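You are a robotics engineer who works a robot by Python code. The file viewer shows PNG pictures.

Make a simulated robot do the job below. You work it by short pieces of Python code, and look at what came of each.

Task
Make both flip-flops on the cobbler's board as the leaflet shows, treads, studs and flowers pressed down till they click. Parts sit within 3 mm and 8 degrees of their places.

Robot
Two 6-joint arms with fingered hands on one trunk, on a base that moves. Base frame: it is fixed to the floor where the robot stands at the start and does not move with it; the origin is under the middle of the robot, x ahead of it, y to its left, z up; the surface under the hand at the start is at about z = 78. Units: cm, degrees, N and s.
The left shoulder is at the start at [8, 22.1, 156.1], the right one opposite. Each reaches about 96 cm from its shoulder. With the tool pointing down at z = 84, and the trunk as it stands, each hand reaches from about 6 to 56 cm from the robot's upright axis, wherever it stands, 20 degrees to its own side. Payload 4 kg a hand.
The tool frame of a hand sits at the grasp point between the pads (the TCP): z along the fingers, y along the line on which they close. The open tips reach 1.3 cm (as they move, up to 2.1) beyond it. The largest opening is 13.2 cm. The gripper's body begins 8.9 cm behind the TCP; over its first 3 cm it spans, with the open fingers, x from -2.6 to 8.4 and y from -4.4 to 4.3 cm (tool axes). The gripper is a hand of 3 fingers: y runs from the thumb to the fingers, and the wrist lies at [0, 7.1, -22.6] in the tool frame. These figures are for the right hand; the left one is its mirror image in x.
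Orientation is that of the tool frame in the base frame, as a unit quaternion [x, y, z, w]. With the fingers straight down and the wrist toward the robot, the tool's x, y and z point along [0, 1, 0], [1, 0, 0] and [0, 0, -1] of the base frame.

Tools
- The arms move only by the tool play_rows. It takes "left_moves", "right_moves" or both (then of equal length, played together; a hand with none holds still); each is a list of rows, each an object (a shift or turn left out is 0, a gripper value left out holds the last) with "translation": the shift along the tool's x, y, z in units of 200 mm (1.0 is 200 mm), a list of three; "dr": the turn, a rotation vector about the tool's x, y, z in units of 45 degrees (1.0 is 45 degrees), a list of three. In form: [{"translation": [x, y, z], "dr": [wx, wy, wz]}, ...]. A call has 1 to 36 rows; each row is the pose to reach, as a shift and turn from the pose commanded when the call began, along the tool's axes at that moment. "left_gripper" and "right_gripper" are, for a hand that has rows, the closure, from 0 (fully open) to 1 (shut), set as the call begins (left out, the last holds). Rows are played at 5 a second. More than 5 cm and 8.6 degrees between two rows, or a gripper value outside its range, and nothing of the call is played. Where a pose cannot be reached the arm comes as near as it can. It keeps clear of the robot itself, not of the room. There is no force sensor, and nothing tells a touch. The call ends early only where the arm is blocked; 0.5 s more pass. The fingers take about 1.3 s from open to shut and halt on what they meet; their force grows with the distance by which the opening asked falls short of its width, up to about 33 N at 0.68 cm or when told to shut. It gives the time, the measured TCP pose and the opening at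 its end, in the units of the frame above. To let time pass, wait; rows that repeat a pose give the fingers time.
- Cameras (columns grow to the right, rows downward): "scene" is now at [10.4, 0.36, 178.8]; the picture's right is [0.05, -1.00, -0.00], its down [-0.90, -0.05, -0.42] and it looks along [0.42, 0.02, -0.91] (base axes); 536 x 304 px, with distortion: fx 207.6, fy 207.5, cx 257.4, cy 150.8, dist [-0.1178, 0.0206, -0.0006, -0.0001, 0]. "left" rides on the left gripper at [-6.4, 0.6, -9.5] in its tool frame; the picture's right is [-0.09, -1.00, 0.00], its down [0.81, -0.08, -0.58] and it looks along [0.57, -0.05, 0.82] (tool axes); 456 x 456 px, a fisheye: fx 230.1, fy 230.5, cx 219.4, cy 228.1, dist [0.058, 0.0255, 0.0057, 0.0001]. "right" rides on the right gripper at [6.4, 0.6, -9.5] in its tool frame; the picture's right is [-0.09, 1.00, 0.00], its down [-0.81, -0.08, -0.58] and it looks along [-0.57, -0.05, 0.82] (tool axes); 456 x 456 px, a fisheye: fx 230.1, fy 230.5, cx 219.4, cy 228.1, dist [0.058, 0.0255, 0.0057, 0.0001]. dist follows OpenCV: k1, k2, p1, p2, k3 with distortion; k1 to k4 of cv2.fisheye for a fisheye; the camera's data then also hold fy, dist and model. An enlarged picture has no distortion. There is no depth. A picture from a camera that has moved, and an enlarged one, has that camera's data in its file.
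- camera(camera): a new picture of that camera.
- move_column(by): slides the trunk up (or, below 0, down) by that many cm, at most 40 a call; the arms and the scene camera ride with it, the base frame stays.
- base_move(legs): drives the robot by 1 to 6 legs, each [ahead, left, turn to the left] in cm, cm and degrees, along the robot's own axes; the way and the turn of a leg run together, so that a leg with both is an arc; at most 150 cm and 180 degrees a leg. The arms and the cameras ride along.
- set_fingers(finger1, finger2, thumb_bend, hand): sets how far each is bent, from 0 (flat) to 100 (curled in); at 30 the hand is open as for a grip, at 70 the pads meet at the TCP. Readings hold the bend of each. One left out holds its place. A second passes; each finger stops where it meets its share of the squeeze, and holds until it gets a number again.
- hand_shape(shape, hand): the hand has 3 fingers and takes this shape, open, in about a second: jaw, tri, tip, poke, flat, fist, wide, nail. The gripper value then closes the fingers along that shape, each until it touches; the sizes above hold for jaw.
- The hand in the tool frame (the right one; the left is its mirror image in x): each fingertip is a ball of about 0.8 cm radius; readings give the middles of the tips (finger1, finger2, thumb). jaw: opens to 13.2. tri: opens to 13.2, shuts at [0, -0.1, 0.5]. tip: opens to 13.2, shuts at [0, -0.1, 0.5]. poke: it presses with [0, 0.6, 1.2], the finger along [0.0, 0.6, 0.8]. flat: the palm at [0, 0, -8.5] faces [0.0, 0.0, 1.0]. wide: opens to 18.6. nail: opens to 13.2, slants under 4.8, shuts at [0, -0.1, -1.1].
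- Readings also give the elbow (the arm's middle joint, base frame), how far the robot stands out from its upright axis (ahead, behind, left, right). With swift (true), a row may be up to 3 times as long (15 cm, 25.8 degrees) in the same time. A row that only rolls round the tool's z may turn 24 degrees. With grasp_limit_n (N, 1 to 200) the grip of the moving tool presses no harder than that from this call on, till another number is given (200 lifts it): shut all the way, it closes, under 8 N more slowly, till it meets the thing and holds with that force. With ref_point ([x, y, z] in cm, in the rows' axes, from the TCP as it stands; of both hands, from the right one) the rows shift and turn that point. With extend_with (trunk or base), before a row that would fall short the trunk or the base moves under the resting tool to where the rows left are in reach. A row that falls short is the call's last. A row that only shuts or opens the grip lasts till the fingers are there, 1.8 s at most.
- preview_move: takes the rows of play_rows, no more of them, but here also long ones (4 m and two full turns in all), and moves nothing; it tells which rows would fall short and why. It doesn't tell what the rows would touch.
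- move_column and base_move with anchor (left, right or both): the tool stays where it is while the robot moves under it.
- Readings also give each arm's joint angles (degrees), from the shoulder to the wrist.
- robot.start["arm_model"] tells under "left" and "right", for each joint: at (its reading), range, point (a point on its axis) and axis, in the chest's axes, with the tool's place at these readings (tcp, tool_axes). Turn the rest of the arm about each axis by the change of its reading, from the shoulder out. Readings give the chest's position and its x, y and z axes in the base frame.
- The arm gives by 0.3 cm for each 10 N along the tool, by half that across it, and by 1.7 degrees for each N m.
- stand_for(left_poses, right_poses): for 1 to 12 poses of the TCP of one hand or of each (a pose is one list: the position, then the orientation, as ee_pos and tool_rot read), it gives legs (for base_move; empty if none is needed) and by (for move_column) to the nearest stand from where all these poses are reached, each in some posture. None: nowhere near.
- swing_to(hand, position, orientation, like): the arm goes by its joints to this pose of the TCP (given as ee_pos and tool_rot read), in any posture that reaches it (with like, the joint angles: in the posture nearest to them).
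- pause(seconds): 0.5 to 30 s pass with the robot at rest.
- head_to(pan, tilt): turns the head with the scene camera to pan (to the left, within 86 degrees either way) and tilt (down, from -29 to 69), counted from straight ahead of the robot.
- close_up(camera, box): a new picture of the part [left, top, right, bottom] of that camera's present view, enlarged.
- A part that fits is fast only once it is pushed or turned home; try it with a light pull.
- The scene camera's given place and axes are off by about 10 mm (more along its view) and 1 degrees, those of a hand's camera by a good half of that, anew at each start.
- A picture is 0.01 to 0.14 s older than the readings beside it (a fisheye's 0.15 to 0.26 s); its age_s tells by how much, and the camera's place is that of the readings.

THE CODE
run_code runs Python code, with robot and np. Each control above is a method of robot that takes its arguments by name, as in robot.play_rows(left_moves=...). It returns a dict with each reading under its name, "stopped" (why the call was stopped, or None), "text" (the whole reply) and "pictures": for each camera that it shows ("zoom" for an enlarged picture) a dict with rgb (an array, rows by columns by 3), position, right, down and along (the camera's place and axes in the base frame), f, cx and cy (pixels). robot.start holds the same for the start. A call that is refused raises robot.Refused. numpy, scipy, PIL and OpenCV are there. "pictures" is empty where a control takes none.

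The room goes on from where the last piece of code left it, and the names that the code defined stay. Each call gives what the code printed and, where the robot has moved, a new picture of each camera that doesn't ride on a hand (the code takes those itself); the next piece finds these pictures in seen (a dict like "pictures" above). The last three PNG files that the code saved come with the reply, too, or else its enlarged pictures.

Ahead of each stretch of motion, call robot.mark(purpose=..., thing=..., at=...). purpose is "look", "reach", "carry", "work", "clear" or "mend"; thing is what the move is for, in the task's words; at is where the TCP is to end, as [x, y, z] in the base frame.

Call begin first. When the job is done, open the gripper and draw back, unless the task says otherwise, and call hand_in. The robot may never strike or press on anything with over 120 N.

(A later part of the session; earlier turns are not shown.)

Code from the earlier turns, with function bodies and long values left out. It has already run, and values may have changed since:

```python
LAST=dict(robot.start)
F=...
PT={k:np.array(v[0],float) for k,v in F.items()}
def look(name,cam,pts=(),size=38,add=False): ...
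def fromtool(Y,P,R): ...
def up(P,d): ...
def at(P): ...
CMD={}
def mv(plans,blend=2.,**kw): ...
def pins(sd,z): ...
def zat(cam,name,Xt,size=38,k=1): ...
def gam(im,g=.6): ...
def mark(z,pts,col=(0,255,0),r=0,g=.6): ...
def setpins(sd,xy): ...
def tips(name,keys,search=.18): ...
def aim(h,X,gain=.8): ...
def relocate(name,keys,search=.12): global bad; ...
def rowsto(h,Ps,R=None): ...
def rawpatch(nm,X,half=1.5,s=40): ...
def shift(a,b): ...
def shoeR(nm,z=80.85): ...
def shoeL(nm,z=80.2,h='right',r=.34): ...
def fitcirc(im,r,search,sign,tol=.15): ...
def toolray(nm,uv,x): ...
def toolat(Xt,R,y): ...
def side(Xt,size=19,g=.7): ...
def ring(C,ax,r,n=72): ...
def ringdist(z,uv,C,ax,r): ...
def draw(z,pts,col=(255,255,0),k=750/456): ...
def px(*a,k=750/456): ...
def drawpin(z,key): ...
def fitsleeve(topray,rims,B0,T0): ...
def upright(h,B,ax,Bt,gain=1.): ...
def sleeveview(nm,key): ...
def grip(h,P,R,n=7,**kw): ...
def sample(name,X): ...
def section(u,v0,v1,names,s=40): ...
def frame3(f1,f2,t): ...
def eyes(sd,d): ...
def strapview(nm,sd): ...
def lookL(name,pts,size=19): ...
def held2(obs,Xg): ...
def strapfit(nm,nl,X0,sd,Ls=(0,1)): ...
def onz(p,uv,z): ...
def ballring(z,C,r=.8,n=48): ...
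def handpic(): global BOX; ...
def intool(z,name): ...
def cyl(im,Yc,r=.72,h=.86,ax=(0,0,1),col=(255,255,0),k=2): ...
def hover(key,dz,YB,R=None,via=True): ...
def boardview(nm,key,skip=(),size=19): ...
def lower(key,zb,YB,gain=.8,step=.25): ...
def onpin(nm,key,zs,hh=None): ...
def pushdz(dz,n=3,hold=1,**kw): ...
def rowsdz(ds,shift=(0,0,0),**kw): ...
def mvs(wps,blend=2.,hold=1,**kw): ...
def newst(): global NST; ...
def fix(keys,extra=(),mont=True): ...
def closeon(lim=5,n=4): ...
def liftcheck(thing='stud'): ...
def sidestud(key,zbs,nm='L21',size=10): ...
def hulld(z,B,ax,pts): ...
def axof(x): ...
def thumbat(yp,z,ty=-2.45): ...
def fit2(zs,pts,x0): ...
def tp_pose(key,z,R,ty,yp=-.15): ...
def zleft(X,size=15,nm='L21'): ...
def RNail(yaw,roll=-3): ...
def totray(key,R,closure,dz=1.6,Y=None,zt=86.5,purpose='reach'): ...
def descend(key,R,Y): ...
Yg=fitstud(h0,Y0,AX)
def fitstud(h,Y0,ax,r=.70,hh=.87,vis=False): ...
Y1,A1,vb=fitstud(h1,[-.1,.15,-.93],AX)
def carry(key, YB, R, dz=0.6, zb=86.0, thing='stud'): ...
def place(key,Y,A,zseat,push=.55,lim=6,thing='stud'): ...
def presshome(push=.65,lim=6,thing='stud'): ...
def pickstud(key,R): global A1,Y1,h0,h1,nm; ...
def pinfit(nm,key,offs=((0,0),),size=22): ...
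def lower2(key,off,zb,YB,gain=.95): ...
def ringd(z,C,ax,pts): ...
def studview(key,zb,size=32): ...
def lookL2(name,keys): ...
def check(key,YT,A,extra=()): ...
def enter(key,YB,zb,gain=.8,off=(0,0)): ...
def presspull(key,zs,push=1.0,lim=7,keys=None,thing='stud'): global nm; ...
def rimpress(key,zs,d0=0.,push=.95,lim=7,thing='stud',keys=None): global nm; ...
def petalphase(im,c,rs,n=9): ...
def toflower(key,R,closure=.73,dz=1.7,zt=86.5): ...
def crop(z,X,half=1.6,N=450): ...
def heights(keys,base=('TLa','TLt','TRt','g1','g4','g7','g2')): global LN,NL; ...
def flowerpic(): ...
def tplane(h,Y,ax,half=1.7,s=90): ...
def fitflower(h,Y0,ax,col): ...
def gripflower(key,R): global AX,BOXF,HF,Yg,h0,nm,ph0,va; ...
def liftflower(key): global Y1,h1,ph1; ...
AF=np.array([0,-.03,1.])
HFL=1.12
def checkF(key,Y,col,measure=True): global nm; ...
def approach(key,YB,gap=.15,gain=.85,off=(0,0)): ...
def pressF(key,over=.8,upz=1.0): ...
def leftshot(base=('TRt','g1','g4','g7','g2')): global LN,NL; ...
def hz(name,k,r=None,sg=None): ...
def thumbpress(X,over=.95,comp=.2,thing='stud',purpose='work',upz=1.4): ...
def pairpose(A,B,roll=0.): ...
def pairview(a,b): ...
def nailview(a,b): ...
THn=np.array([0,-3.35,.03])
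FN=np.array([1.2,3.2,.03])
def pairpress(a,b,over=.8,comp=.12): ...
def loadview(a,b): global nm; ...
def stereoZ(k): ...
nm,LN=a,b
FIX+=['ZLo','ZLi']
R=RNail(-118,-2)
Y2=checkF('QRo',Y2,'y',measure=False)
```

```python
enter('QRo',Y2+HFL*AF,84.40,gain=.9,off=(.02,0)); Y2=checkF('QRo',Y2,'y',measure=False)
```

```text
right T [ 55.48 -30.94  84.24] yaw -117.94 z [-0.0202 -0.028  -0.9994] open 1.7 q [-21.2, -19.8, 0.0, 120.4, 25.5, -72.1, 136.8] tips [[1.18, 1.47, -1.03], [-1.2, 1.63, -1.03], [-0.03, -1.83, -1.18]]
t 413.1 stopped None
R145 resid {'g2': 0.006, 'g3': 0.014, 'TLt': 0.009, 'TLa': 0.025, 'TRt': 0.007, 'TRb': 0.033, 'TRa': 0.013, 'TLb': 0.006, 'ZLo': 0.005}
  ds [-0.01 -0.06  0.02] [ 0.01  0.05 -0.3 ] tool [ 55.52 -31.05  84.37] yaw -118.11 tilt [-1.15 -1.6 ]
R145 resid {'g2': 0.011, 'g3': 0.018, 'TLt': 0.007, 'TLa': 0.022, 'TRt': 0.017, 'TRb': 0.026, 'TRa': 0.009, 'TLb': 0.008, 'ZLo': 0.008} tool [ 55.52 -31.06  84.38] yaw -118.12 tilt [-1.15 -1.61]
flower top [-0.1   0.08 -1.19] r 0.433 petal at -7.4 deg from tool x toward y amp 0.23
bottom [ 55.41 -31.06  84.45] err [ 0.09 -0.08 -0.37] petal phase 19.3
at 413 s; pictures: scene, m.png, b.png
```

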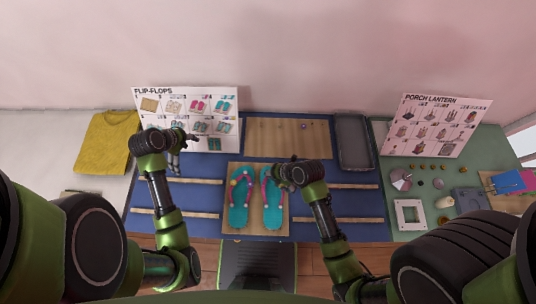

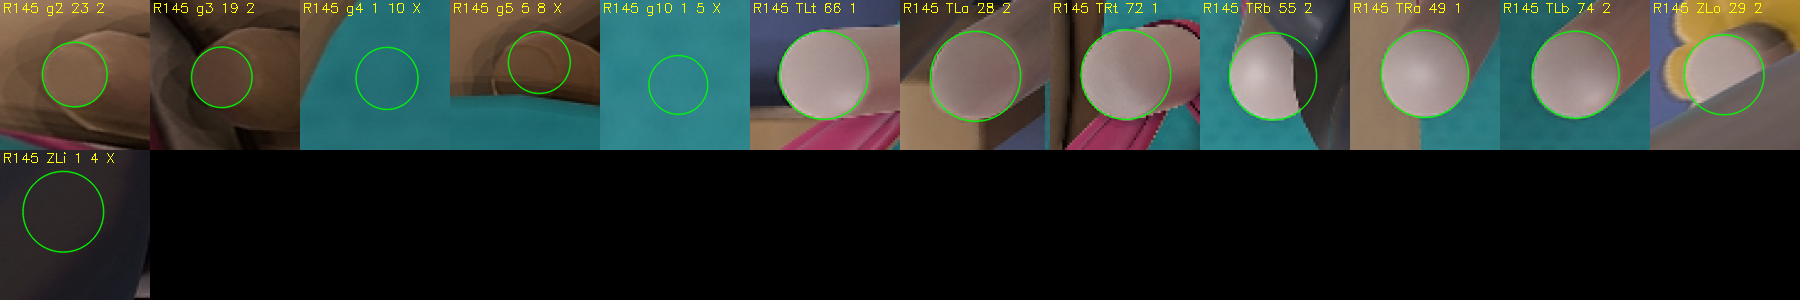

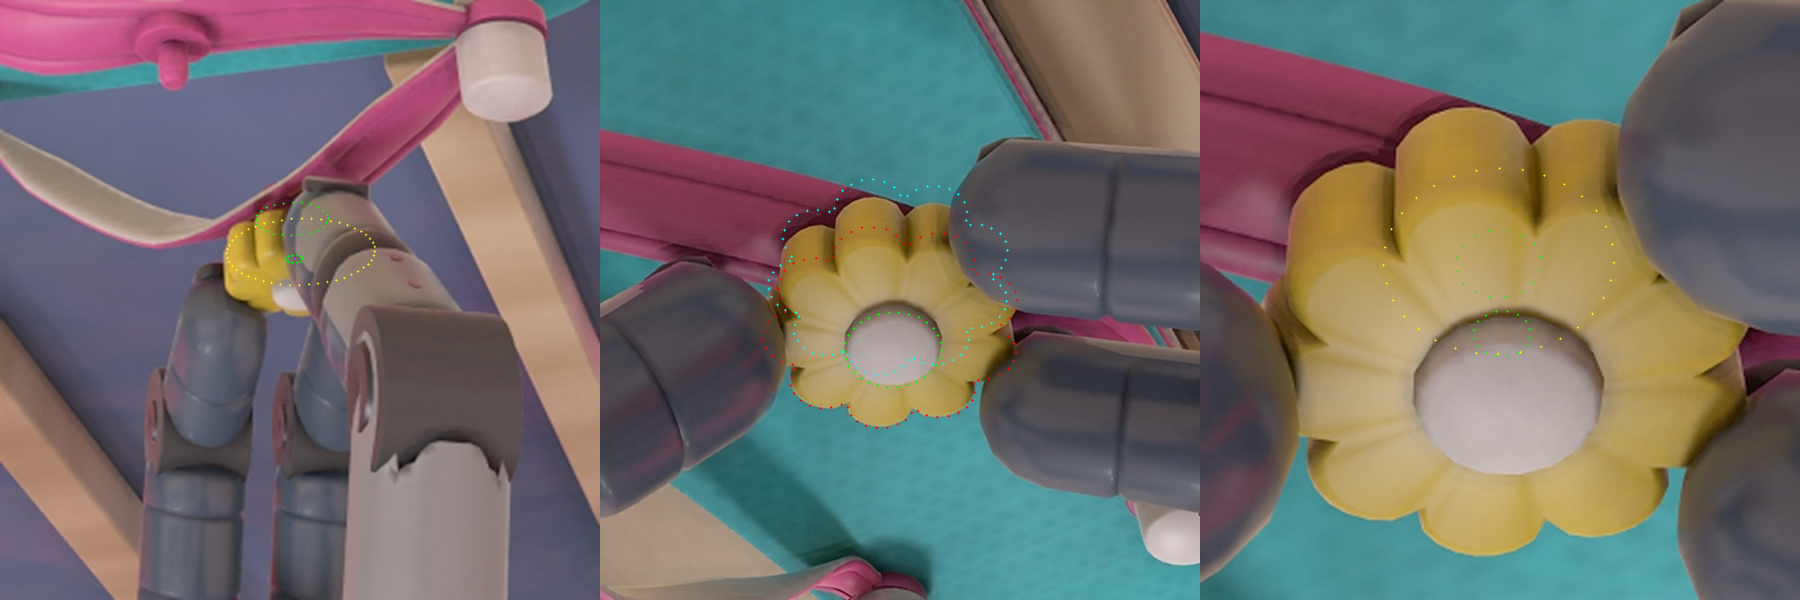

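```python
robot.mark(purpose='clear',thing='flower',at=at(up(CMD['right'][0],2.)))
rowsdz([-.08,-.08,-.03],right_gripper=.73,grasp_limit_n=200)
R=RNail(-143)
nm=toflower('fp1',R,zt=87.)
PT['ZRo']=np.array([55.36,-31.03,85.43]); F['ZRo']=(None,.46,-1)
heights(['ZRo','ZLi','ZLo'],base=('g1','g4','g7','g2','TRt'))
```

```text
right T [ 55.51 -31.05  84.07] yaw -117.94 z [-0.0202 -0.028  -0.9994] open 3.51 q [-21.3, -19.8, 0.0, 120.3, 25.5, -71.9, 136.8] tips [[1.24, 2.69, -0.99], [-1.22, 2.6, -0.99], [0.03, -2.74, -1.24]]
t 414.7 stopped None
16 rows
right T [ 86.09 -42.54  80.  ] yaw -142.56 z [-0.0356 -0.0356 -0.9987] open 3.51 q [-0.1, 22.6, 0.0, 65.6, 25.1, -59.6, 134.5] tips [[1.24, 2.69, -0.99], [-1.22, 2.6, -0.99], [0.03, -2.74, -1.24]]
t 418.0 stopped None
R146 resid {'fp1': 0.003}
  ds [-0.01 -0.08  0.01] [ 0.17  0.37 -0.27] tool [ 85.95 -42.58  80.17] yaw -142.88 tilt [-2.27 -1.89]
R146 resid {'fp1': 0.0} tool [ 85.95 -42.58  80.17] yaw -142.88 tilt [-2.27 -1.89]
fp1 [-0. -0.  0.] True 0.4722837532324508
{'fp1': array([0.02, 0.19, 0.48])}
L40 resid {'g1': 0.006, 'g4': 0.015, 'g7': 0.003, 'g2': 0.018, 'TRt': 0.019} tool [63.    5.07 92.1 ] yaw 157.94 tilt [-0.06  0.2 ]
ZRo top z 85.31 lateral 0.03 True
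ZLi top z 85.32 lateral 0.00 True
ZLo top z 85.31 lateral 0.01 True
at 418 s; pictures: scene, m.png, b.png, h.png
```

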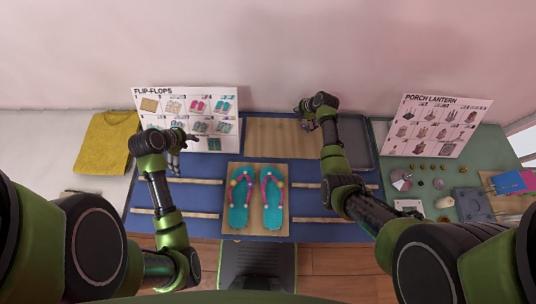

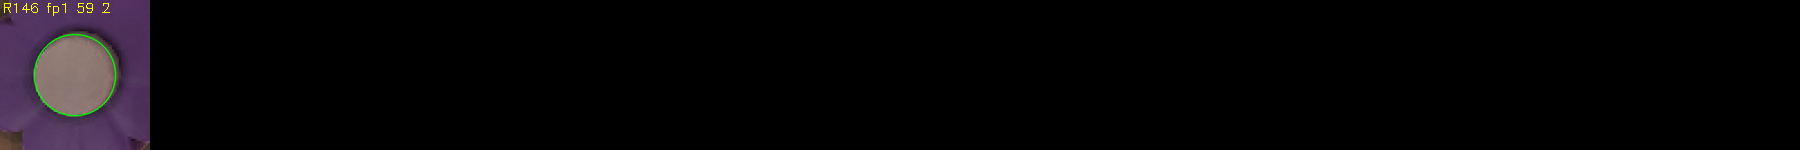

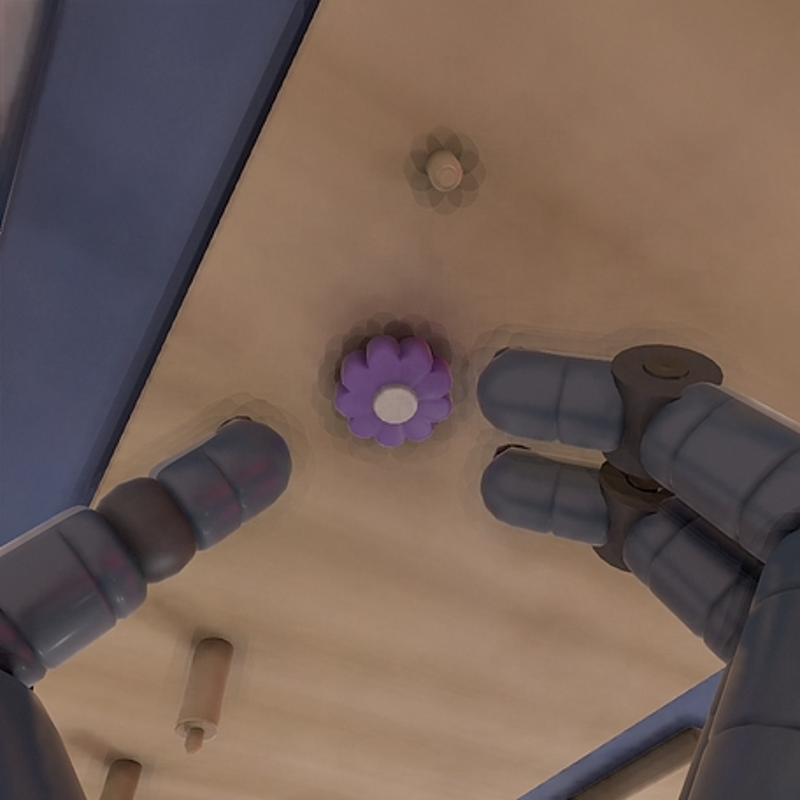

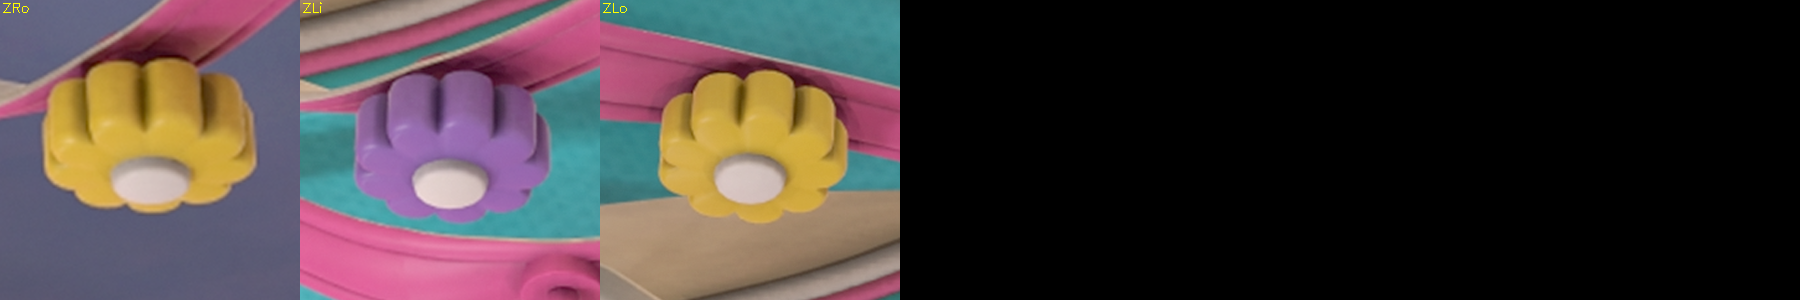

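```python
gripflower('fp1',R); print(Yg,LAST['right_opening'])
```

```text
right T [ 86.13 -42.58  78.49] yaw -143.03 z [-0.0336 -0.0295 -0.999 ] open 3.53 q [0.2, 23.1, 0.0, 62.2, 26.3, -56.9, 133.1] tips [[1.24, 2.69, -0.99], [-1.22, 2.6, -0.99], [-0.02, -2.61, -1.1]]
t 419.1 stopped None
right T [ 86.16 -42.56  78.47] yaw -143.03 z [-0.0336 -0.0295 -0.999 ] open 1.7 q [0.2, 23.2, 0.0, 62.1, 26.3, -56.8, 133.1] tips [[1.21, 1.54, -1.12], [-1.27, 1.62, -1.17], [0.04, -1.86, -1.2]]
t 421.1 stopped None
deficit [0.   0.   0.07]
flower top [ 0.05  0.07 -1.26] r 0.448 petal at -10.2 deg from tool x toward y amp 0.17
[ 0.05243814  0.0699344  -1.26324384] 1.7
at 421 s; pictures: scene, a.png
```

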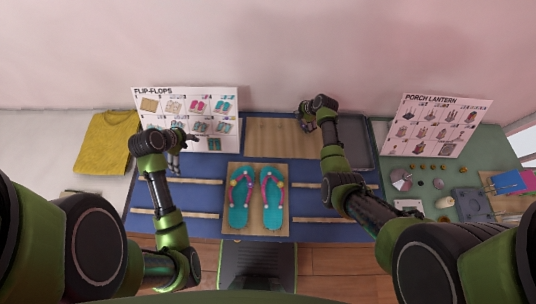

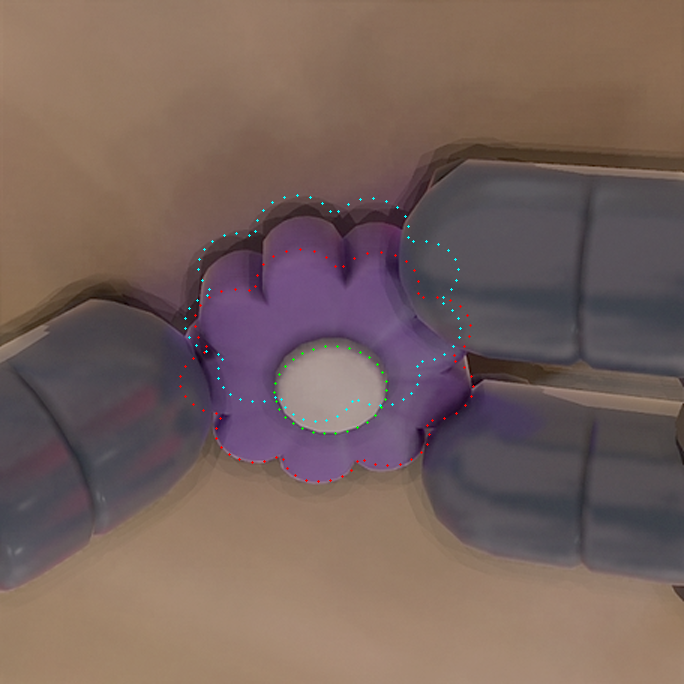

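```python
Yg=np.array([-.02,.065,-1.17]); liftflower('fp1'); print(Y1,ph1)
```

```text
right T [ 85.74 -42.65  79.77] yaw -142.91 z [-0.0404 -0.0318 -0.9987] open 1.77 q [0.2, 22.6, 0.0, 65.0, 25.5, -59.1, 134.4] tips [[1.2, 1.58, -1.09], [-1.27, 1.62, -1.17], [0.03, -1.88, -1.22]]
t 422.5 stopped None
flower top [-0.06  0.05 -1.1 ] r 0.457 petal at -9.3 deg from tool x toward y amp 0.18
[-0.06310865  0.05480432 -1.1       ] -9.26423768738866
at 423 s; pictures: scene, a.png
```

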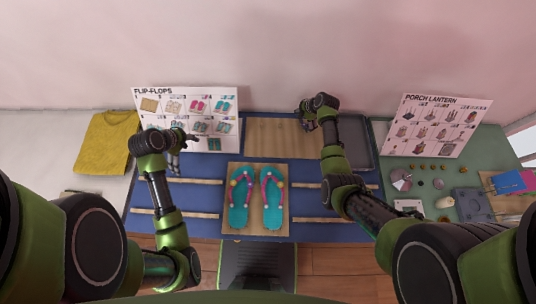

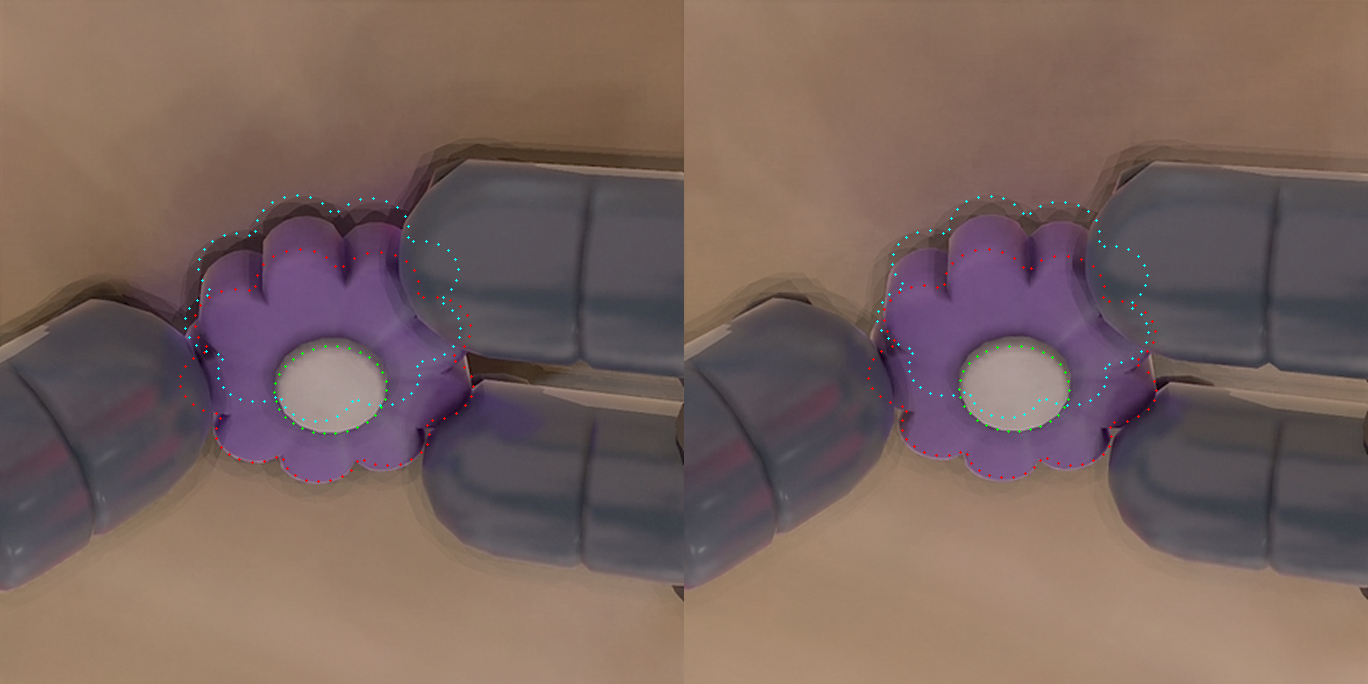

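```python
R=RNail(-119,-2)
carry('QRi',Y1+HFL*AF,R,dz=2.2,zb=86.8,thing='flower')
Y2=checkF('QRi',Y1,'p')
look(nm,'right',['ZRo'],add=True); leftshot(); look(LN,'left',['g1','g4','g7','g2','TLt','ZRo'],size=19,add=True); keep=CMD['left']; relocate(LN,['g1','g4','g7','g2','TLt'],search=.15); CMD['left']=keep
try: stereoZ('ZRo')
except Exception as e: print(e)
```

```text
16 rows
right T [ 54.98 -24.46  86.85] yaw -118.86 z [-0.0186 -0.0332 -0.9993] open 1.77 q [-34.8, -15.4, 0.0, 121.3, 17.1, -71.9, 152.6] tips [[1.2, 1.58, -1.09], [-1.27, 1.62, -1.17], [0.03, -1.88, -1.22]]
t 425.8 stopped None
R148 resid {'g2': 0.006, 'g3': 0.027, 'TLt': 0.015, 'TLa': 0.019, 'TRt': 0.018, 'TRb': 0.038, 'TLb': 0.001}
  ds [ 0.03 -0.01 -0.05] [ 0.07  0.03 -0.23] tool [ 55.01 -24.49  86.88] yaw -118.92 tilt [-1.07 -1.86]
R148 resid {'g2': 0.009, 'g3': 0.023, 'TLt': 0.014, 'TLa': 0.018, 'TRt': 0.013, 'TRb': 0.032, 'TLb': 0.003} tool [ 55.01 -24.49  86.88] yaw -118.92 tilt [-1.1  -1.85]
flower top [-0.05  0.07 -1.1 ] r 0.445 petal at -9.4 deg from tool x toward y amp 0.13
bottom [ 54.95 -24.49  86.86] err [ 0.01 -0.01  2.03] petal phase 20.5
peg [0.03 0.06 0.  ] True 0.14
L41 resid {'g1': 0.009, 'g4': 0.009, 'g7': 0.002, 'g2': 0.018, 'TLt': 0.001} tool [63.01  5.1  92.1 ] yaw 157.94 tilt [-0.06  0.18]
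ZRo stereo [ 55.37 -30.96  85.35] [np.True_, False]
at 426 s; pictures: scene, m.png, b.png
```

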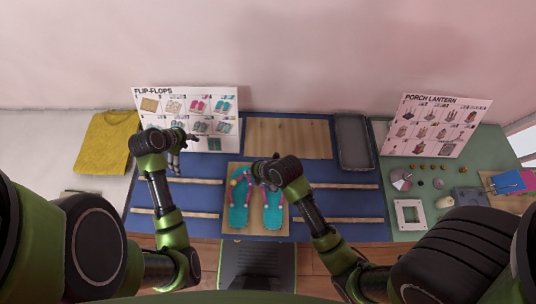

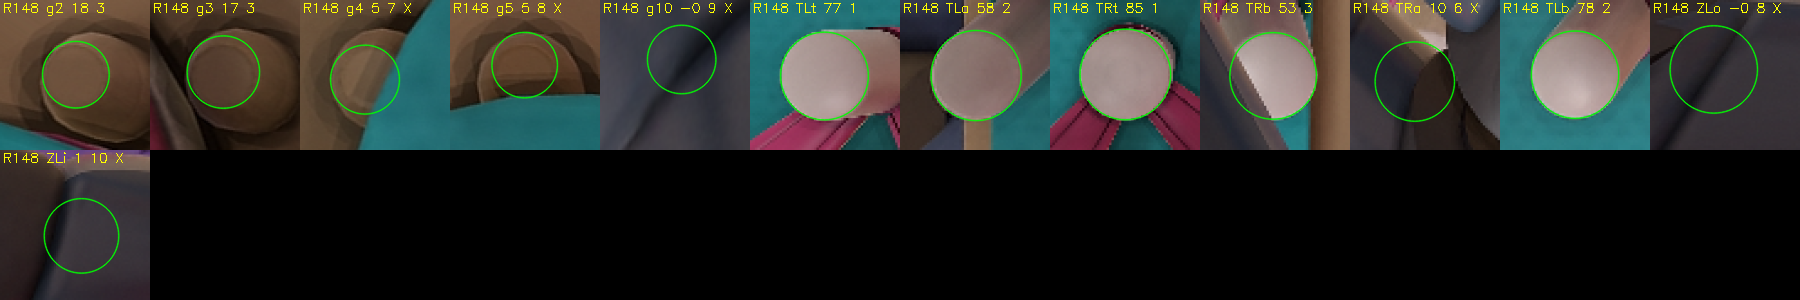

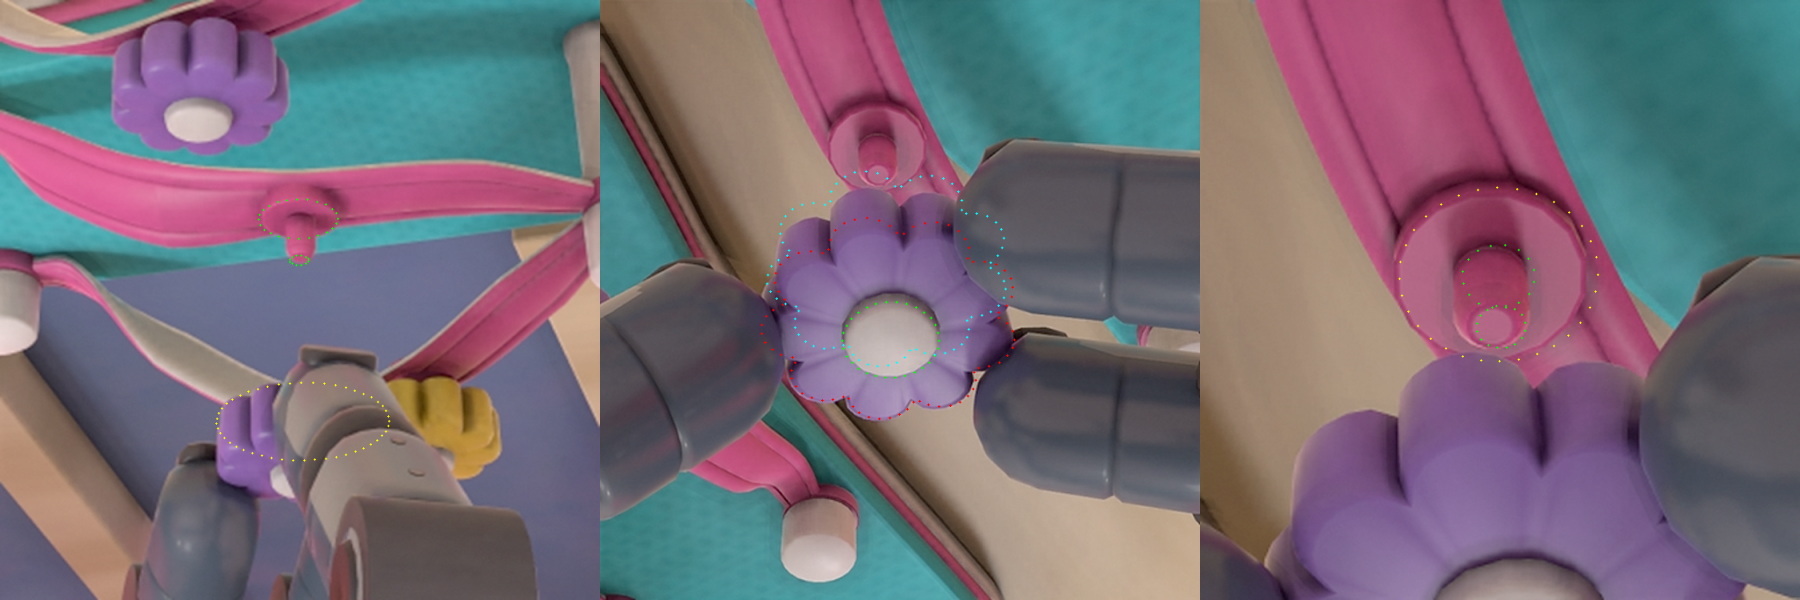

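```python
PT['QRi'][:2]+=[.03,.06]
approach('QRi',Y2+HFL*AF,gap=.2); Y2=checkF('QRi',Y2,'p',measure=False)
```

```text
right T [ 55.03 -24.39  85.1 ] yaw -118.86 z [-0.0204 -0.0323 -0.9993] open 1.77 q [-34.8, -15.6, 0.0, 118.5, 17.4, -69.1, 151.6] tips [[1.2, 1.58, -1.09], [-1.27, 1.62, -1.17], [0.03, -1.88, -1.22]]
t 427.1 stopped None
R149 resid {'g2': 0.008, 'g3': 0.015, 'TLt': 0.011, 'TLa': 0.02, 'TRt': 0.016, 'TRb': 0.044, 'TLb': 0.002}
  ds [0.08 0.06 0.1 ] [-0.04  0.14 -0.13] tool [ 55.07 -24.42  85.12] yaw -118.98 tilt [-1.12 -1.78]
R149 resid {'g2': 0.008, 'g3': 0.015, 'TLt': 0.013, 'TLa': 0.016, 'TRt': 0.02, 'TRb': 0.043, 'TLb': 0.004} tool [ 55.07 -24.42  85.12] yaw -118.98 tilt [-1.13 -1.78]
flower top [-0.05  0.07 -1.1 ] r 0.444 petal at -9.2 deg from tool x toward y amp 0.14
bottom [ 55.01 -24.42  85.1 ] err [0.03 0.01 0.27] petal phase 20.2
at 427 s; pictures: scene, m.png, b.png
```

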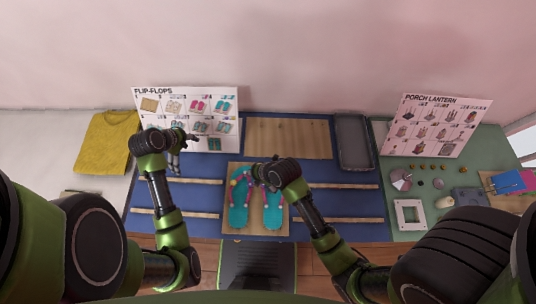

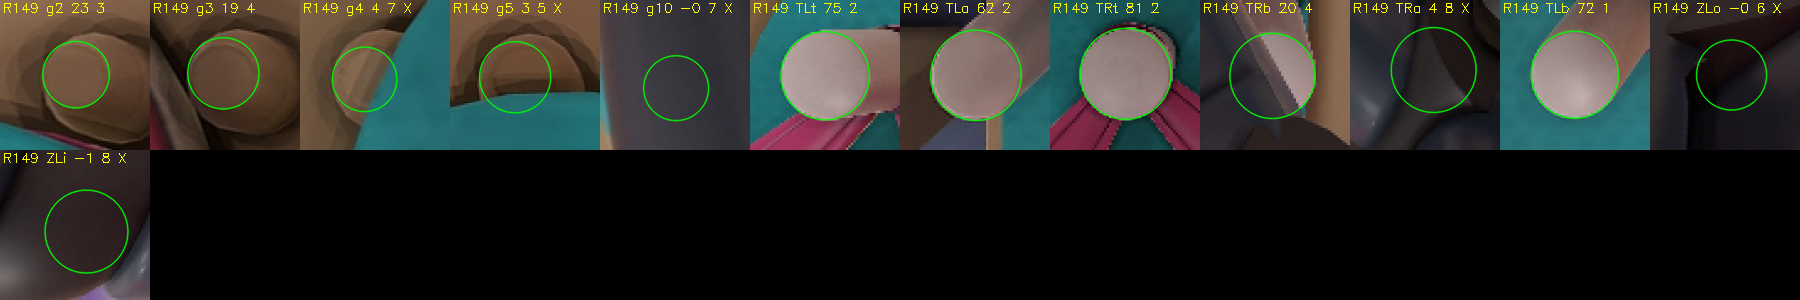

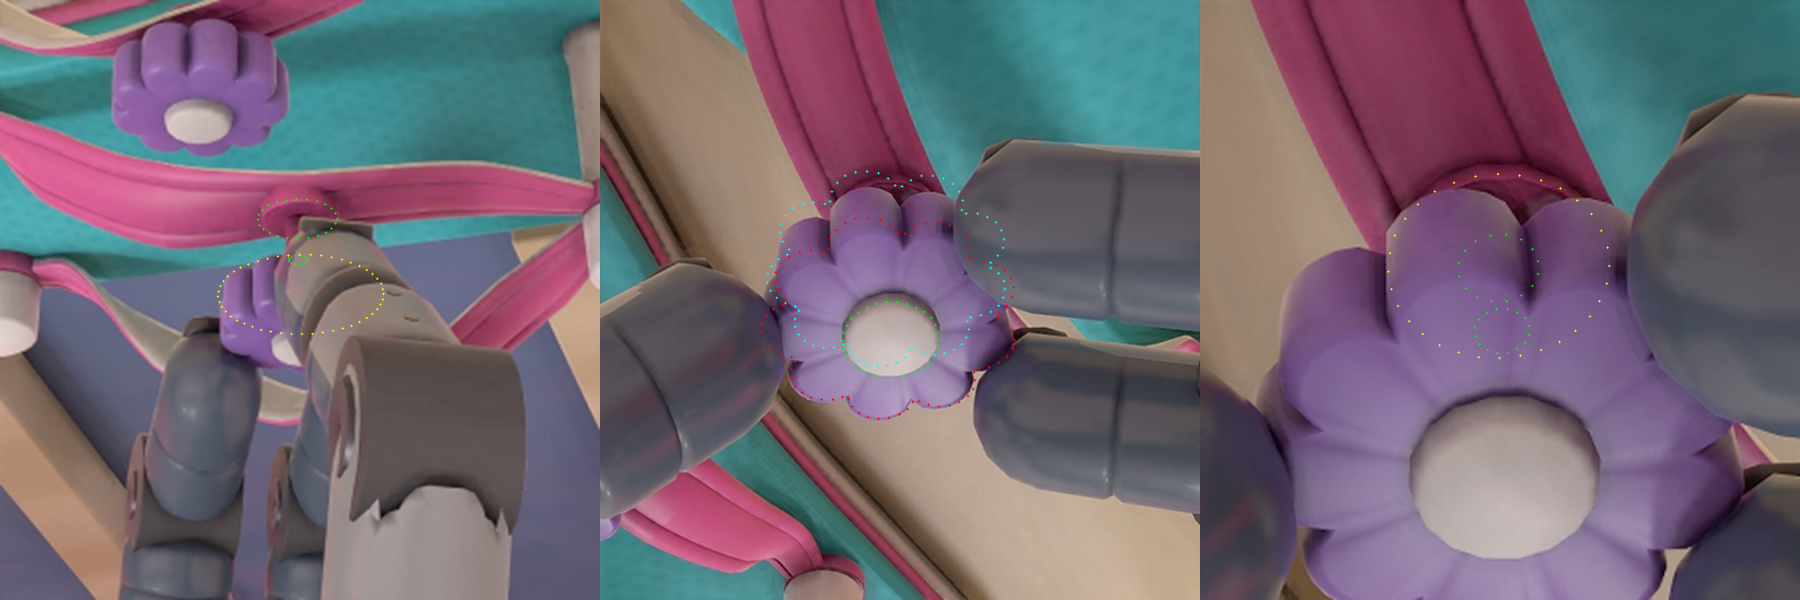

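```python
enter('QRi',Y2+HFL*AF,84.38,gain=.9); Y2=checkF('QRi',Y2,'p',measure=False)
```

```text
right T [ 55.04 -24.4   84.28] yaw -118.86 z [-0.0204 -0.0323 -0.9993] open 1.77 q [-34.8, -15.8, 0.0, 117.5, 17.6, -67.9, 151.2] tips [[1.2, 1.58, -1.09], [-1.27, 1.62, -1.17], [-0.02, -1.81, -1.24]]
t 428.5 stopped None
R150 resid {'g2': 0.006, 'g3': 0.015, 'TLt': 0.007, 'TLa': 0.02, 'TRt': 0.026, 'TRb': 0.051, 'TLb': 0.004}
  ds [ 0.02 -0.05  0.1 ] [ 0.04  0.11 -0.11] tool [ 54.98 -24.46  84.48] yaw -118.93 tilt [-1.12 -1.75]
R150 resid {'g2': 0.011, 'g3': 0.01, 'TLt': 0.014, 'TLa': 0.007, 'TRt': 0.006, 'TRb': 0.005, 'TLb': 0.013} tool [ 54.97 -24.45  84.49] yaw -118.99 tilt [-1.13 -1.8 ]
flower top [-0.05  0.06 -1.1 ] r 0.442 petal at -10.4 deg from tool x toward y amp 0.13
bottom [ 54.92 -24.46  84.47] err [-0.06 -0.03 -0.36] petal phase 21.4
at 428 s; pictures: scene, m.png, b.png
```

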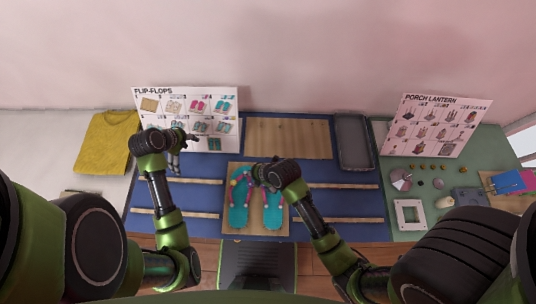

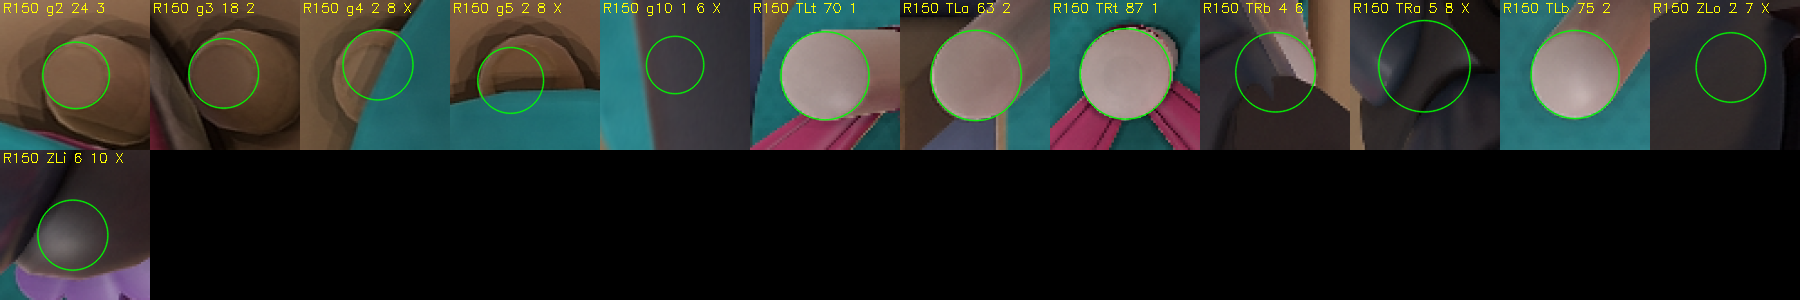

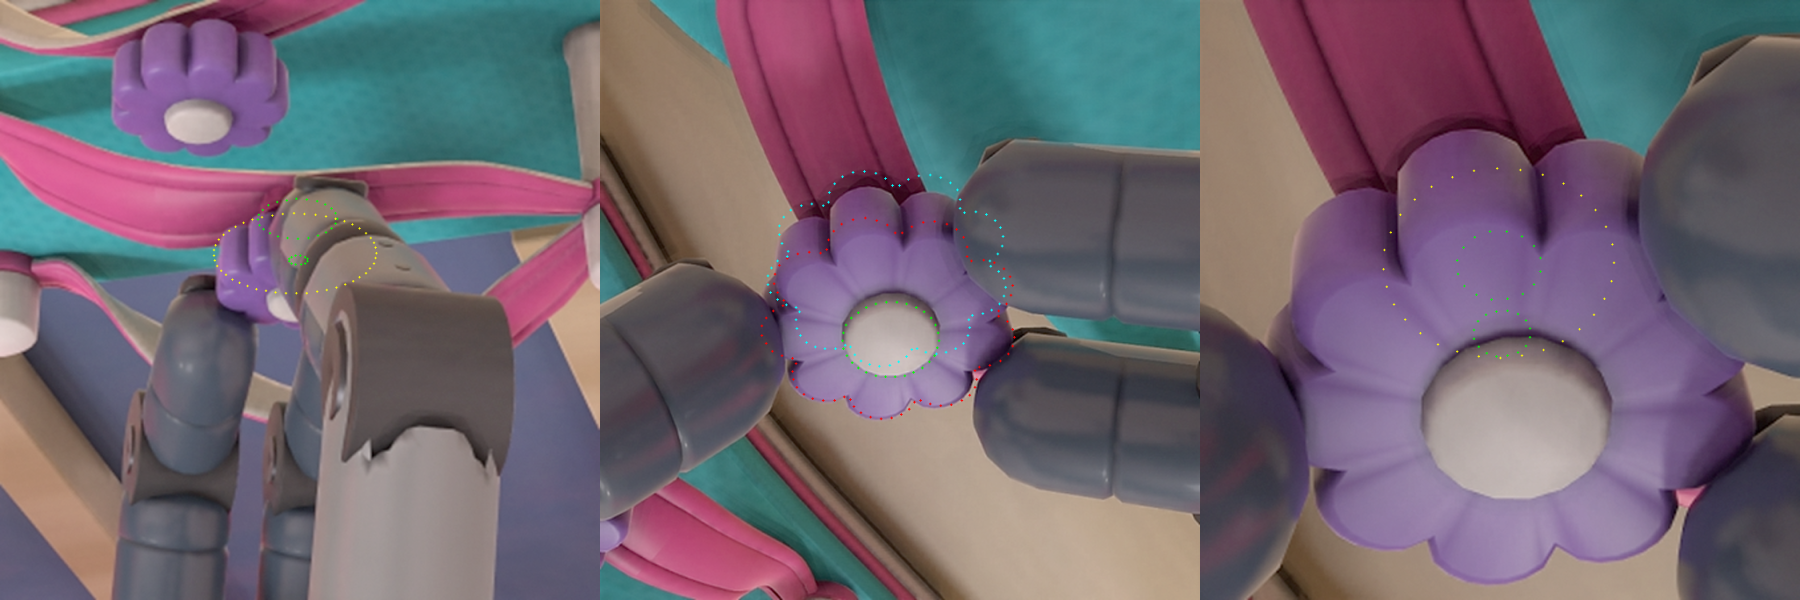

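```python
PT['ZRi']=np.array([54.96,-24.44,85.43]); F['ZRi']=(None,.46,-1); PT['ZRo']=np.array([55.37,-30.97,85.35])
Pp,R,yaw=pairpose(PT['ZRi'],PT['ZRo']); print(yaw,fromtool(THn,Pp,R).round(2),fromtool(FN,Pp,R).round(2))
P0,R0=CMD['right']
robot.mark(purpose='clear',thing='flower',at=at(up(P0,2.)))
rowsdz([-.05,-.05,0],right_gripper=.73,grasp_limit_n=200)
robot.mark(purpose='reach',thing='flowers',at=at(up(Pp,.9)))
mvs([(up(P0,2.3),R0,1.5),(up(Pp,1.35),R,2.),(up(Pp,.9),R,.35)],blend=.9,right_gripper=.632)
nm=fix(FIX,extra=['ZRo','ZRi'])
heights(['ZRi','ZRo','TRa','TRb','TRt'],base=('g1','g4','g7','g2','TLt'))
XS={k:stereoZ(k) for k in('ZRi','ZRo')}
print('nails',fromtool(THn,*CMD['right']).round(2),fromtool(FN,*CMD['right']).round(2))
pairview('ZRi','ZRo')
```

```text
-96.78908339422736 [ 54.96 -24.38  85.39] [ 55.37 -31.03  85.39]
right T [ 54.92 -24.53  84.37] yaw -118.86 z [-0.0186 -0.0332 -0.9993] open 3.49 q [-34.6, -15.8, 0.0, 117.4, 17.7, -67.8, 151.1] tips [[1.2, 2.58, -0.94], [-1.2, 2.61, -0.94], [0.01, -2.69, -1.23]]
t 430.0 stopped None
10 rows
right T [ 54.59 -27.8   86.  ] yaw -96.79 z [ 4.4e-03  9.0e-04 -1.0e+00] open 4.82 q [-24.0, -17.0, 0.0, 121.0, 34.1, -82.3, 122.0] tips [[1.24, 3.17, -0.93], [-1.14, 3.21, -1.03], [0.0, -3.39, -1.16]]
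t 432.2 stopped None
R151 resid {'g2': 0.005, 'g3': 0.015, 'TLt': 0.01, 'TRt': 0.01, 'TRa': 0.023, 'TLb': 0.026, 'ZLo': 0.015, 'ZLi': 0.008}
  ds [-0.01  0.11  0.1 ] [-0.06  0.13 -0.08] tool [ 54.6  -27.74  86.27] yaw -96.94 tilt [0.14 0.07]
R151 resid {'g2': 0.008, 'g3': 0.016, 'g4': 0.081, 'TLt': 0.013, 'TRt': 0.016, 'TRa': 0.03, 'TLb': 0.027, 'ZLo': 0.015, 'ZLi': 0.008} tool [ 54.6  -27.74  86.28] yaw -96.96 tilt [0.15 0.06]
L42 resid {'g1': 0.012, 'g4': 0.004, 'g7': 0.004, 'g2': 0.008, 'TLt': 0.004} tool [62.99  5.09 92.12] yaw 157.94 tilt [-0.06  0.24]
ZRi top z 85.44 lateral 0.03 True
ZRo top z 85.32 lateral 0.03 True
TRa top z 82.07 lateral 0.01 True
TRb top z 82.07 lateral 0.02 True
TRt top z 84.66 lateral 0.02 True
ZRi stereo [ 54.98 -24.46  85.44] [np.True_, np.True_]
ZRo stereo [ 55.33 -30.97  85.32] [np.True_, np.True_]
nails [ 55.   -24.42  86.25] [ 55.4  -31.06  86.24]
at 432 s; pictures: scene, m.png, h.png, b.png
```

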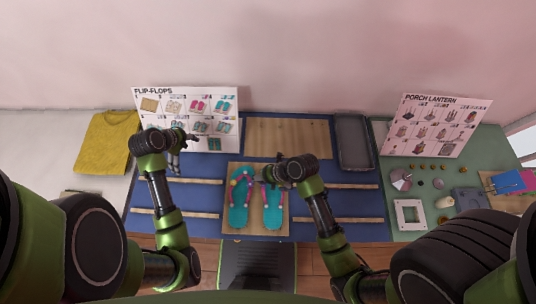

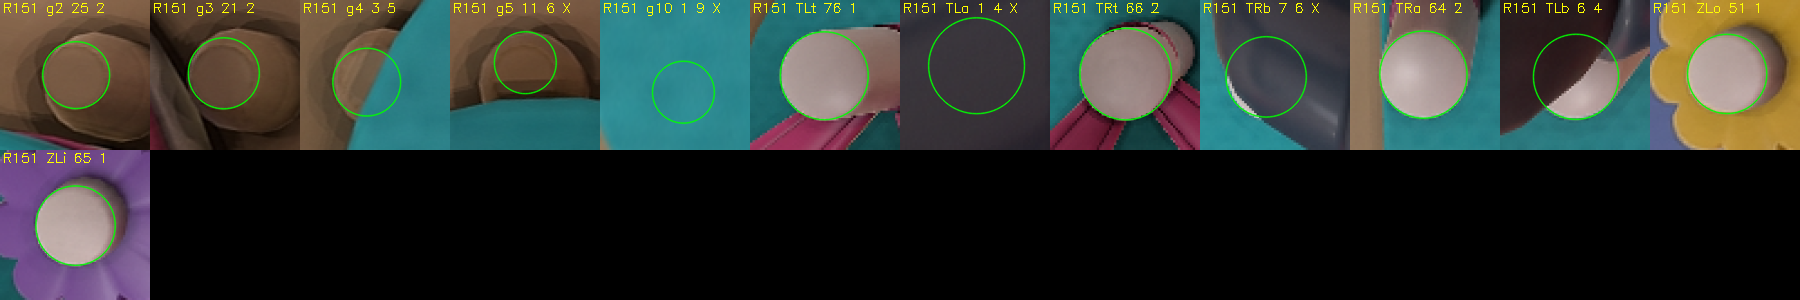

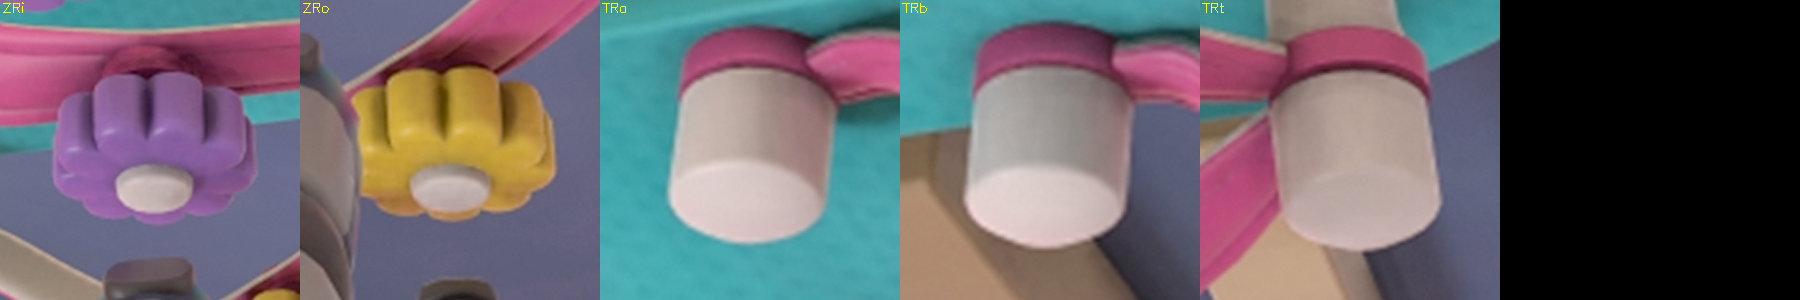

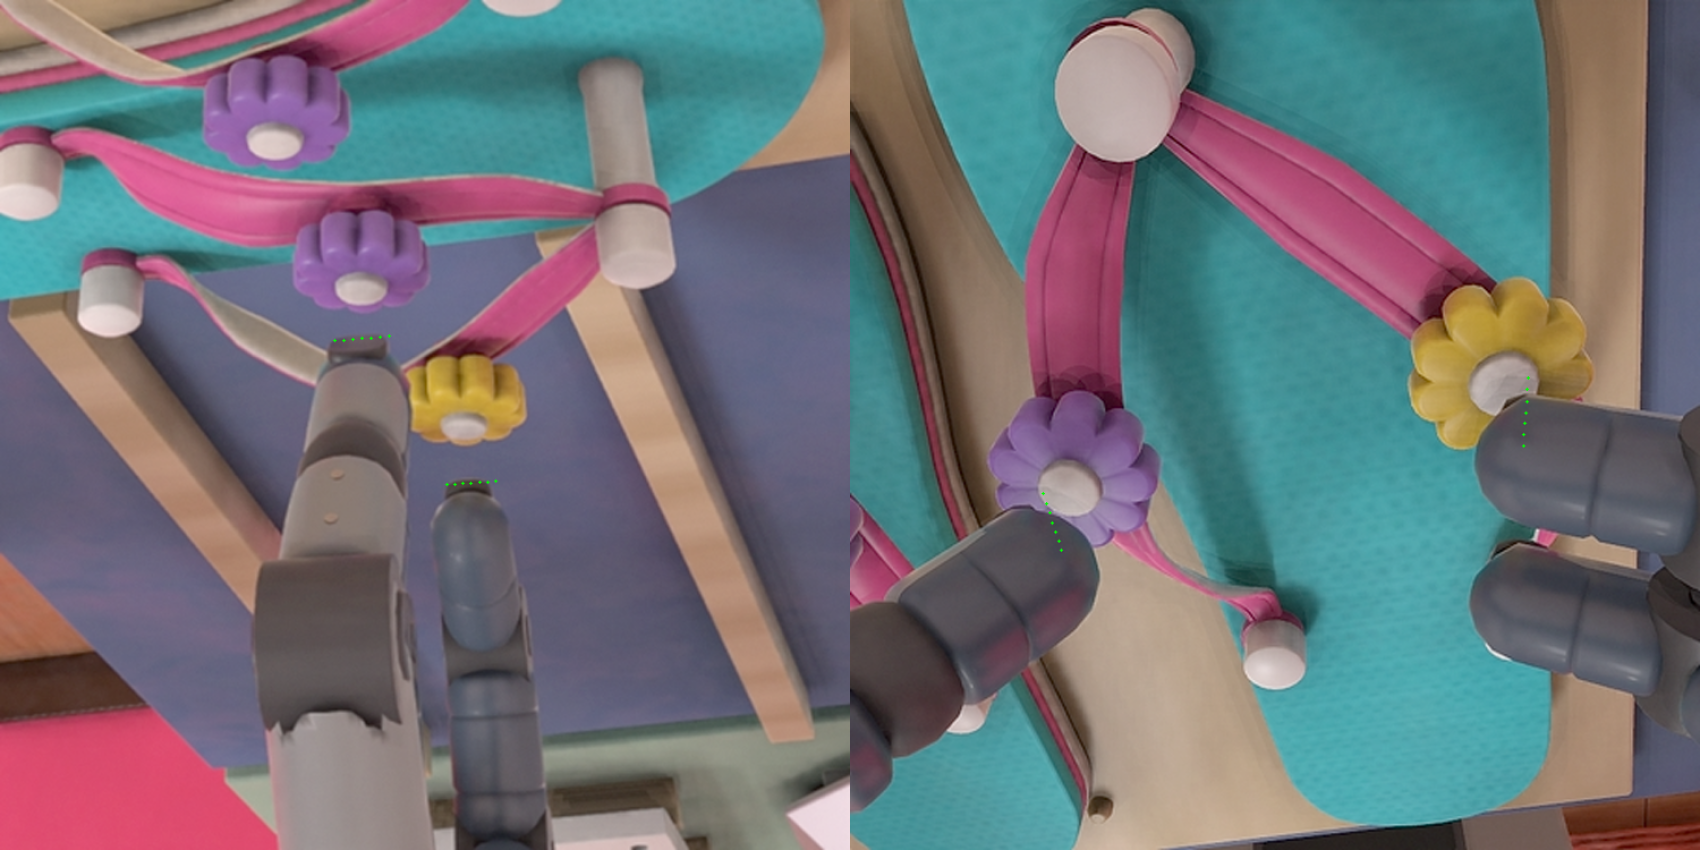

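```python
for k in XS: PT[k]=XS[k].copy()
pairpress('ZRi','ZRo',over=.9,comp=.2); loadview('ZRi','ZRo')
```

```text
to go [-0.05  0.03 -0.86]
right T [ 54.55 -27.75  85.12] yaw -96.79 z [ 0.0116  0.0196 -0.9997] open 4.81 q [-23.5, -17.5, 0.0, 119.5, 35.2, -80.3, 120.3] tips [[1.18, 3.22, -1.09], [-1.14, 3.21, -1.03], [-0.02, -3.31, -1.21]]
t 434.0 stopped None
commanded [ 54.53 -27.92  84.51]
R152 resid {'g2': 0.021, 'g3': 0.018, 'TLt': 0.012, 'TRt': 0.04, 'TRb': 0.03, 'TRa': 0.016, 'TLb': 0.038, 'ZLo': 0.215, 'ZLi': 0.006}
  ds [ 0.02  0.02 -0.02] [-0.35  0.01 -0.14] tool [ 54.62 -27.65  85.23] yaw -96.93 tilt [0.55 0.68]
R152 resid {'g2': 0.001, 'g3': 0.022, 'TLt': 0.014, 'TRt': 0.079, 'TRb': 0.022, 'TRa': 0.013, 'TLb': 0.035, 'ZLo': 0.025, 'ZLi': 0.004} tool [ 54.62 -27.66  85.22] yaw -96.89 tilt [0.54 0.78]
deficit [0.1  0.26 0.71]
L43 resid {'g1': 0.015, 'g4': 0.004, 'g7': 0.004, 'g2': 0.005} tool [62.91  5.11 92.1 ] yaw 157.90 tilt [-0.07  0.22]
TRa top z 82.07 lateral 0.01 True
TRb top z 82.07 lateral 0.02 True
TRt top z 84.65 lateral 0.03 True
at 434 s; pictures: scene, h.png, b.png
```

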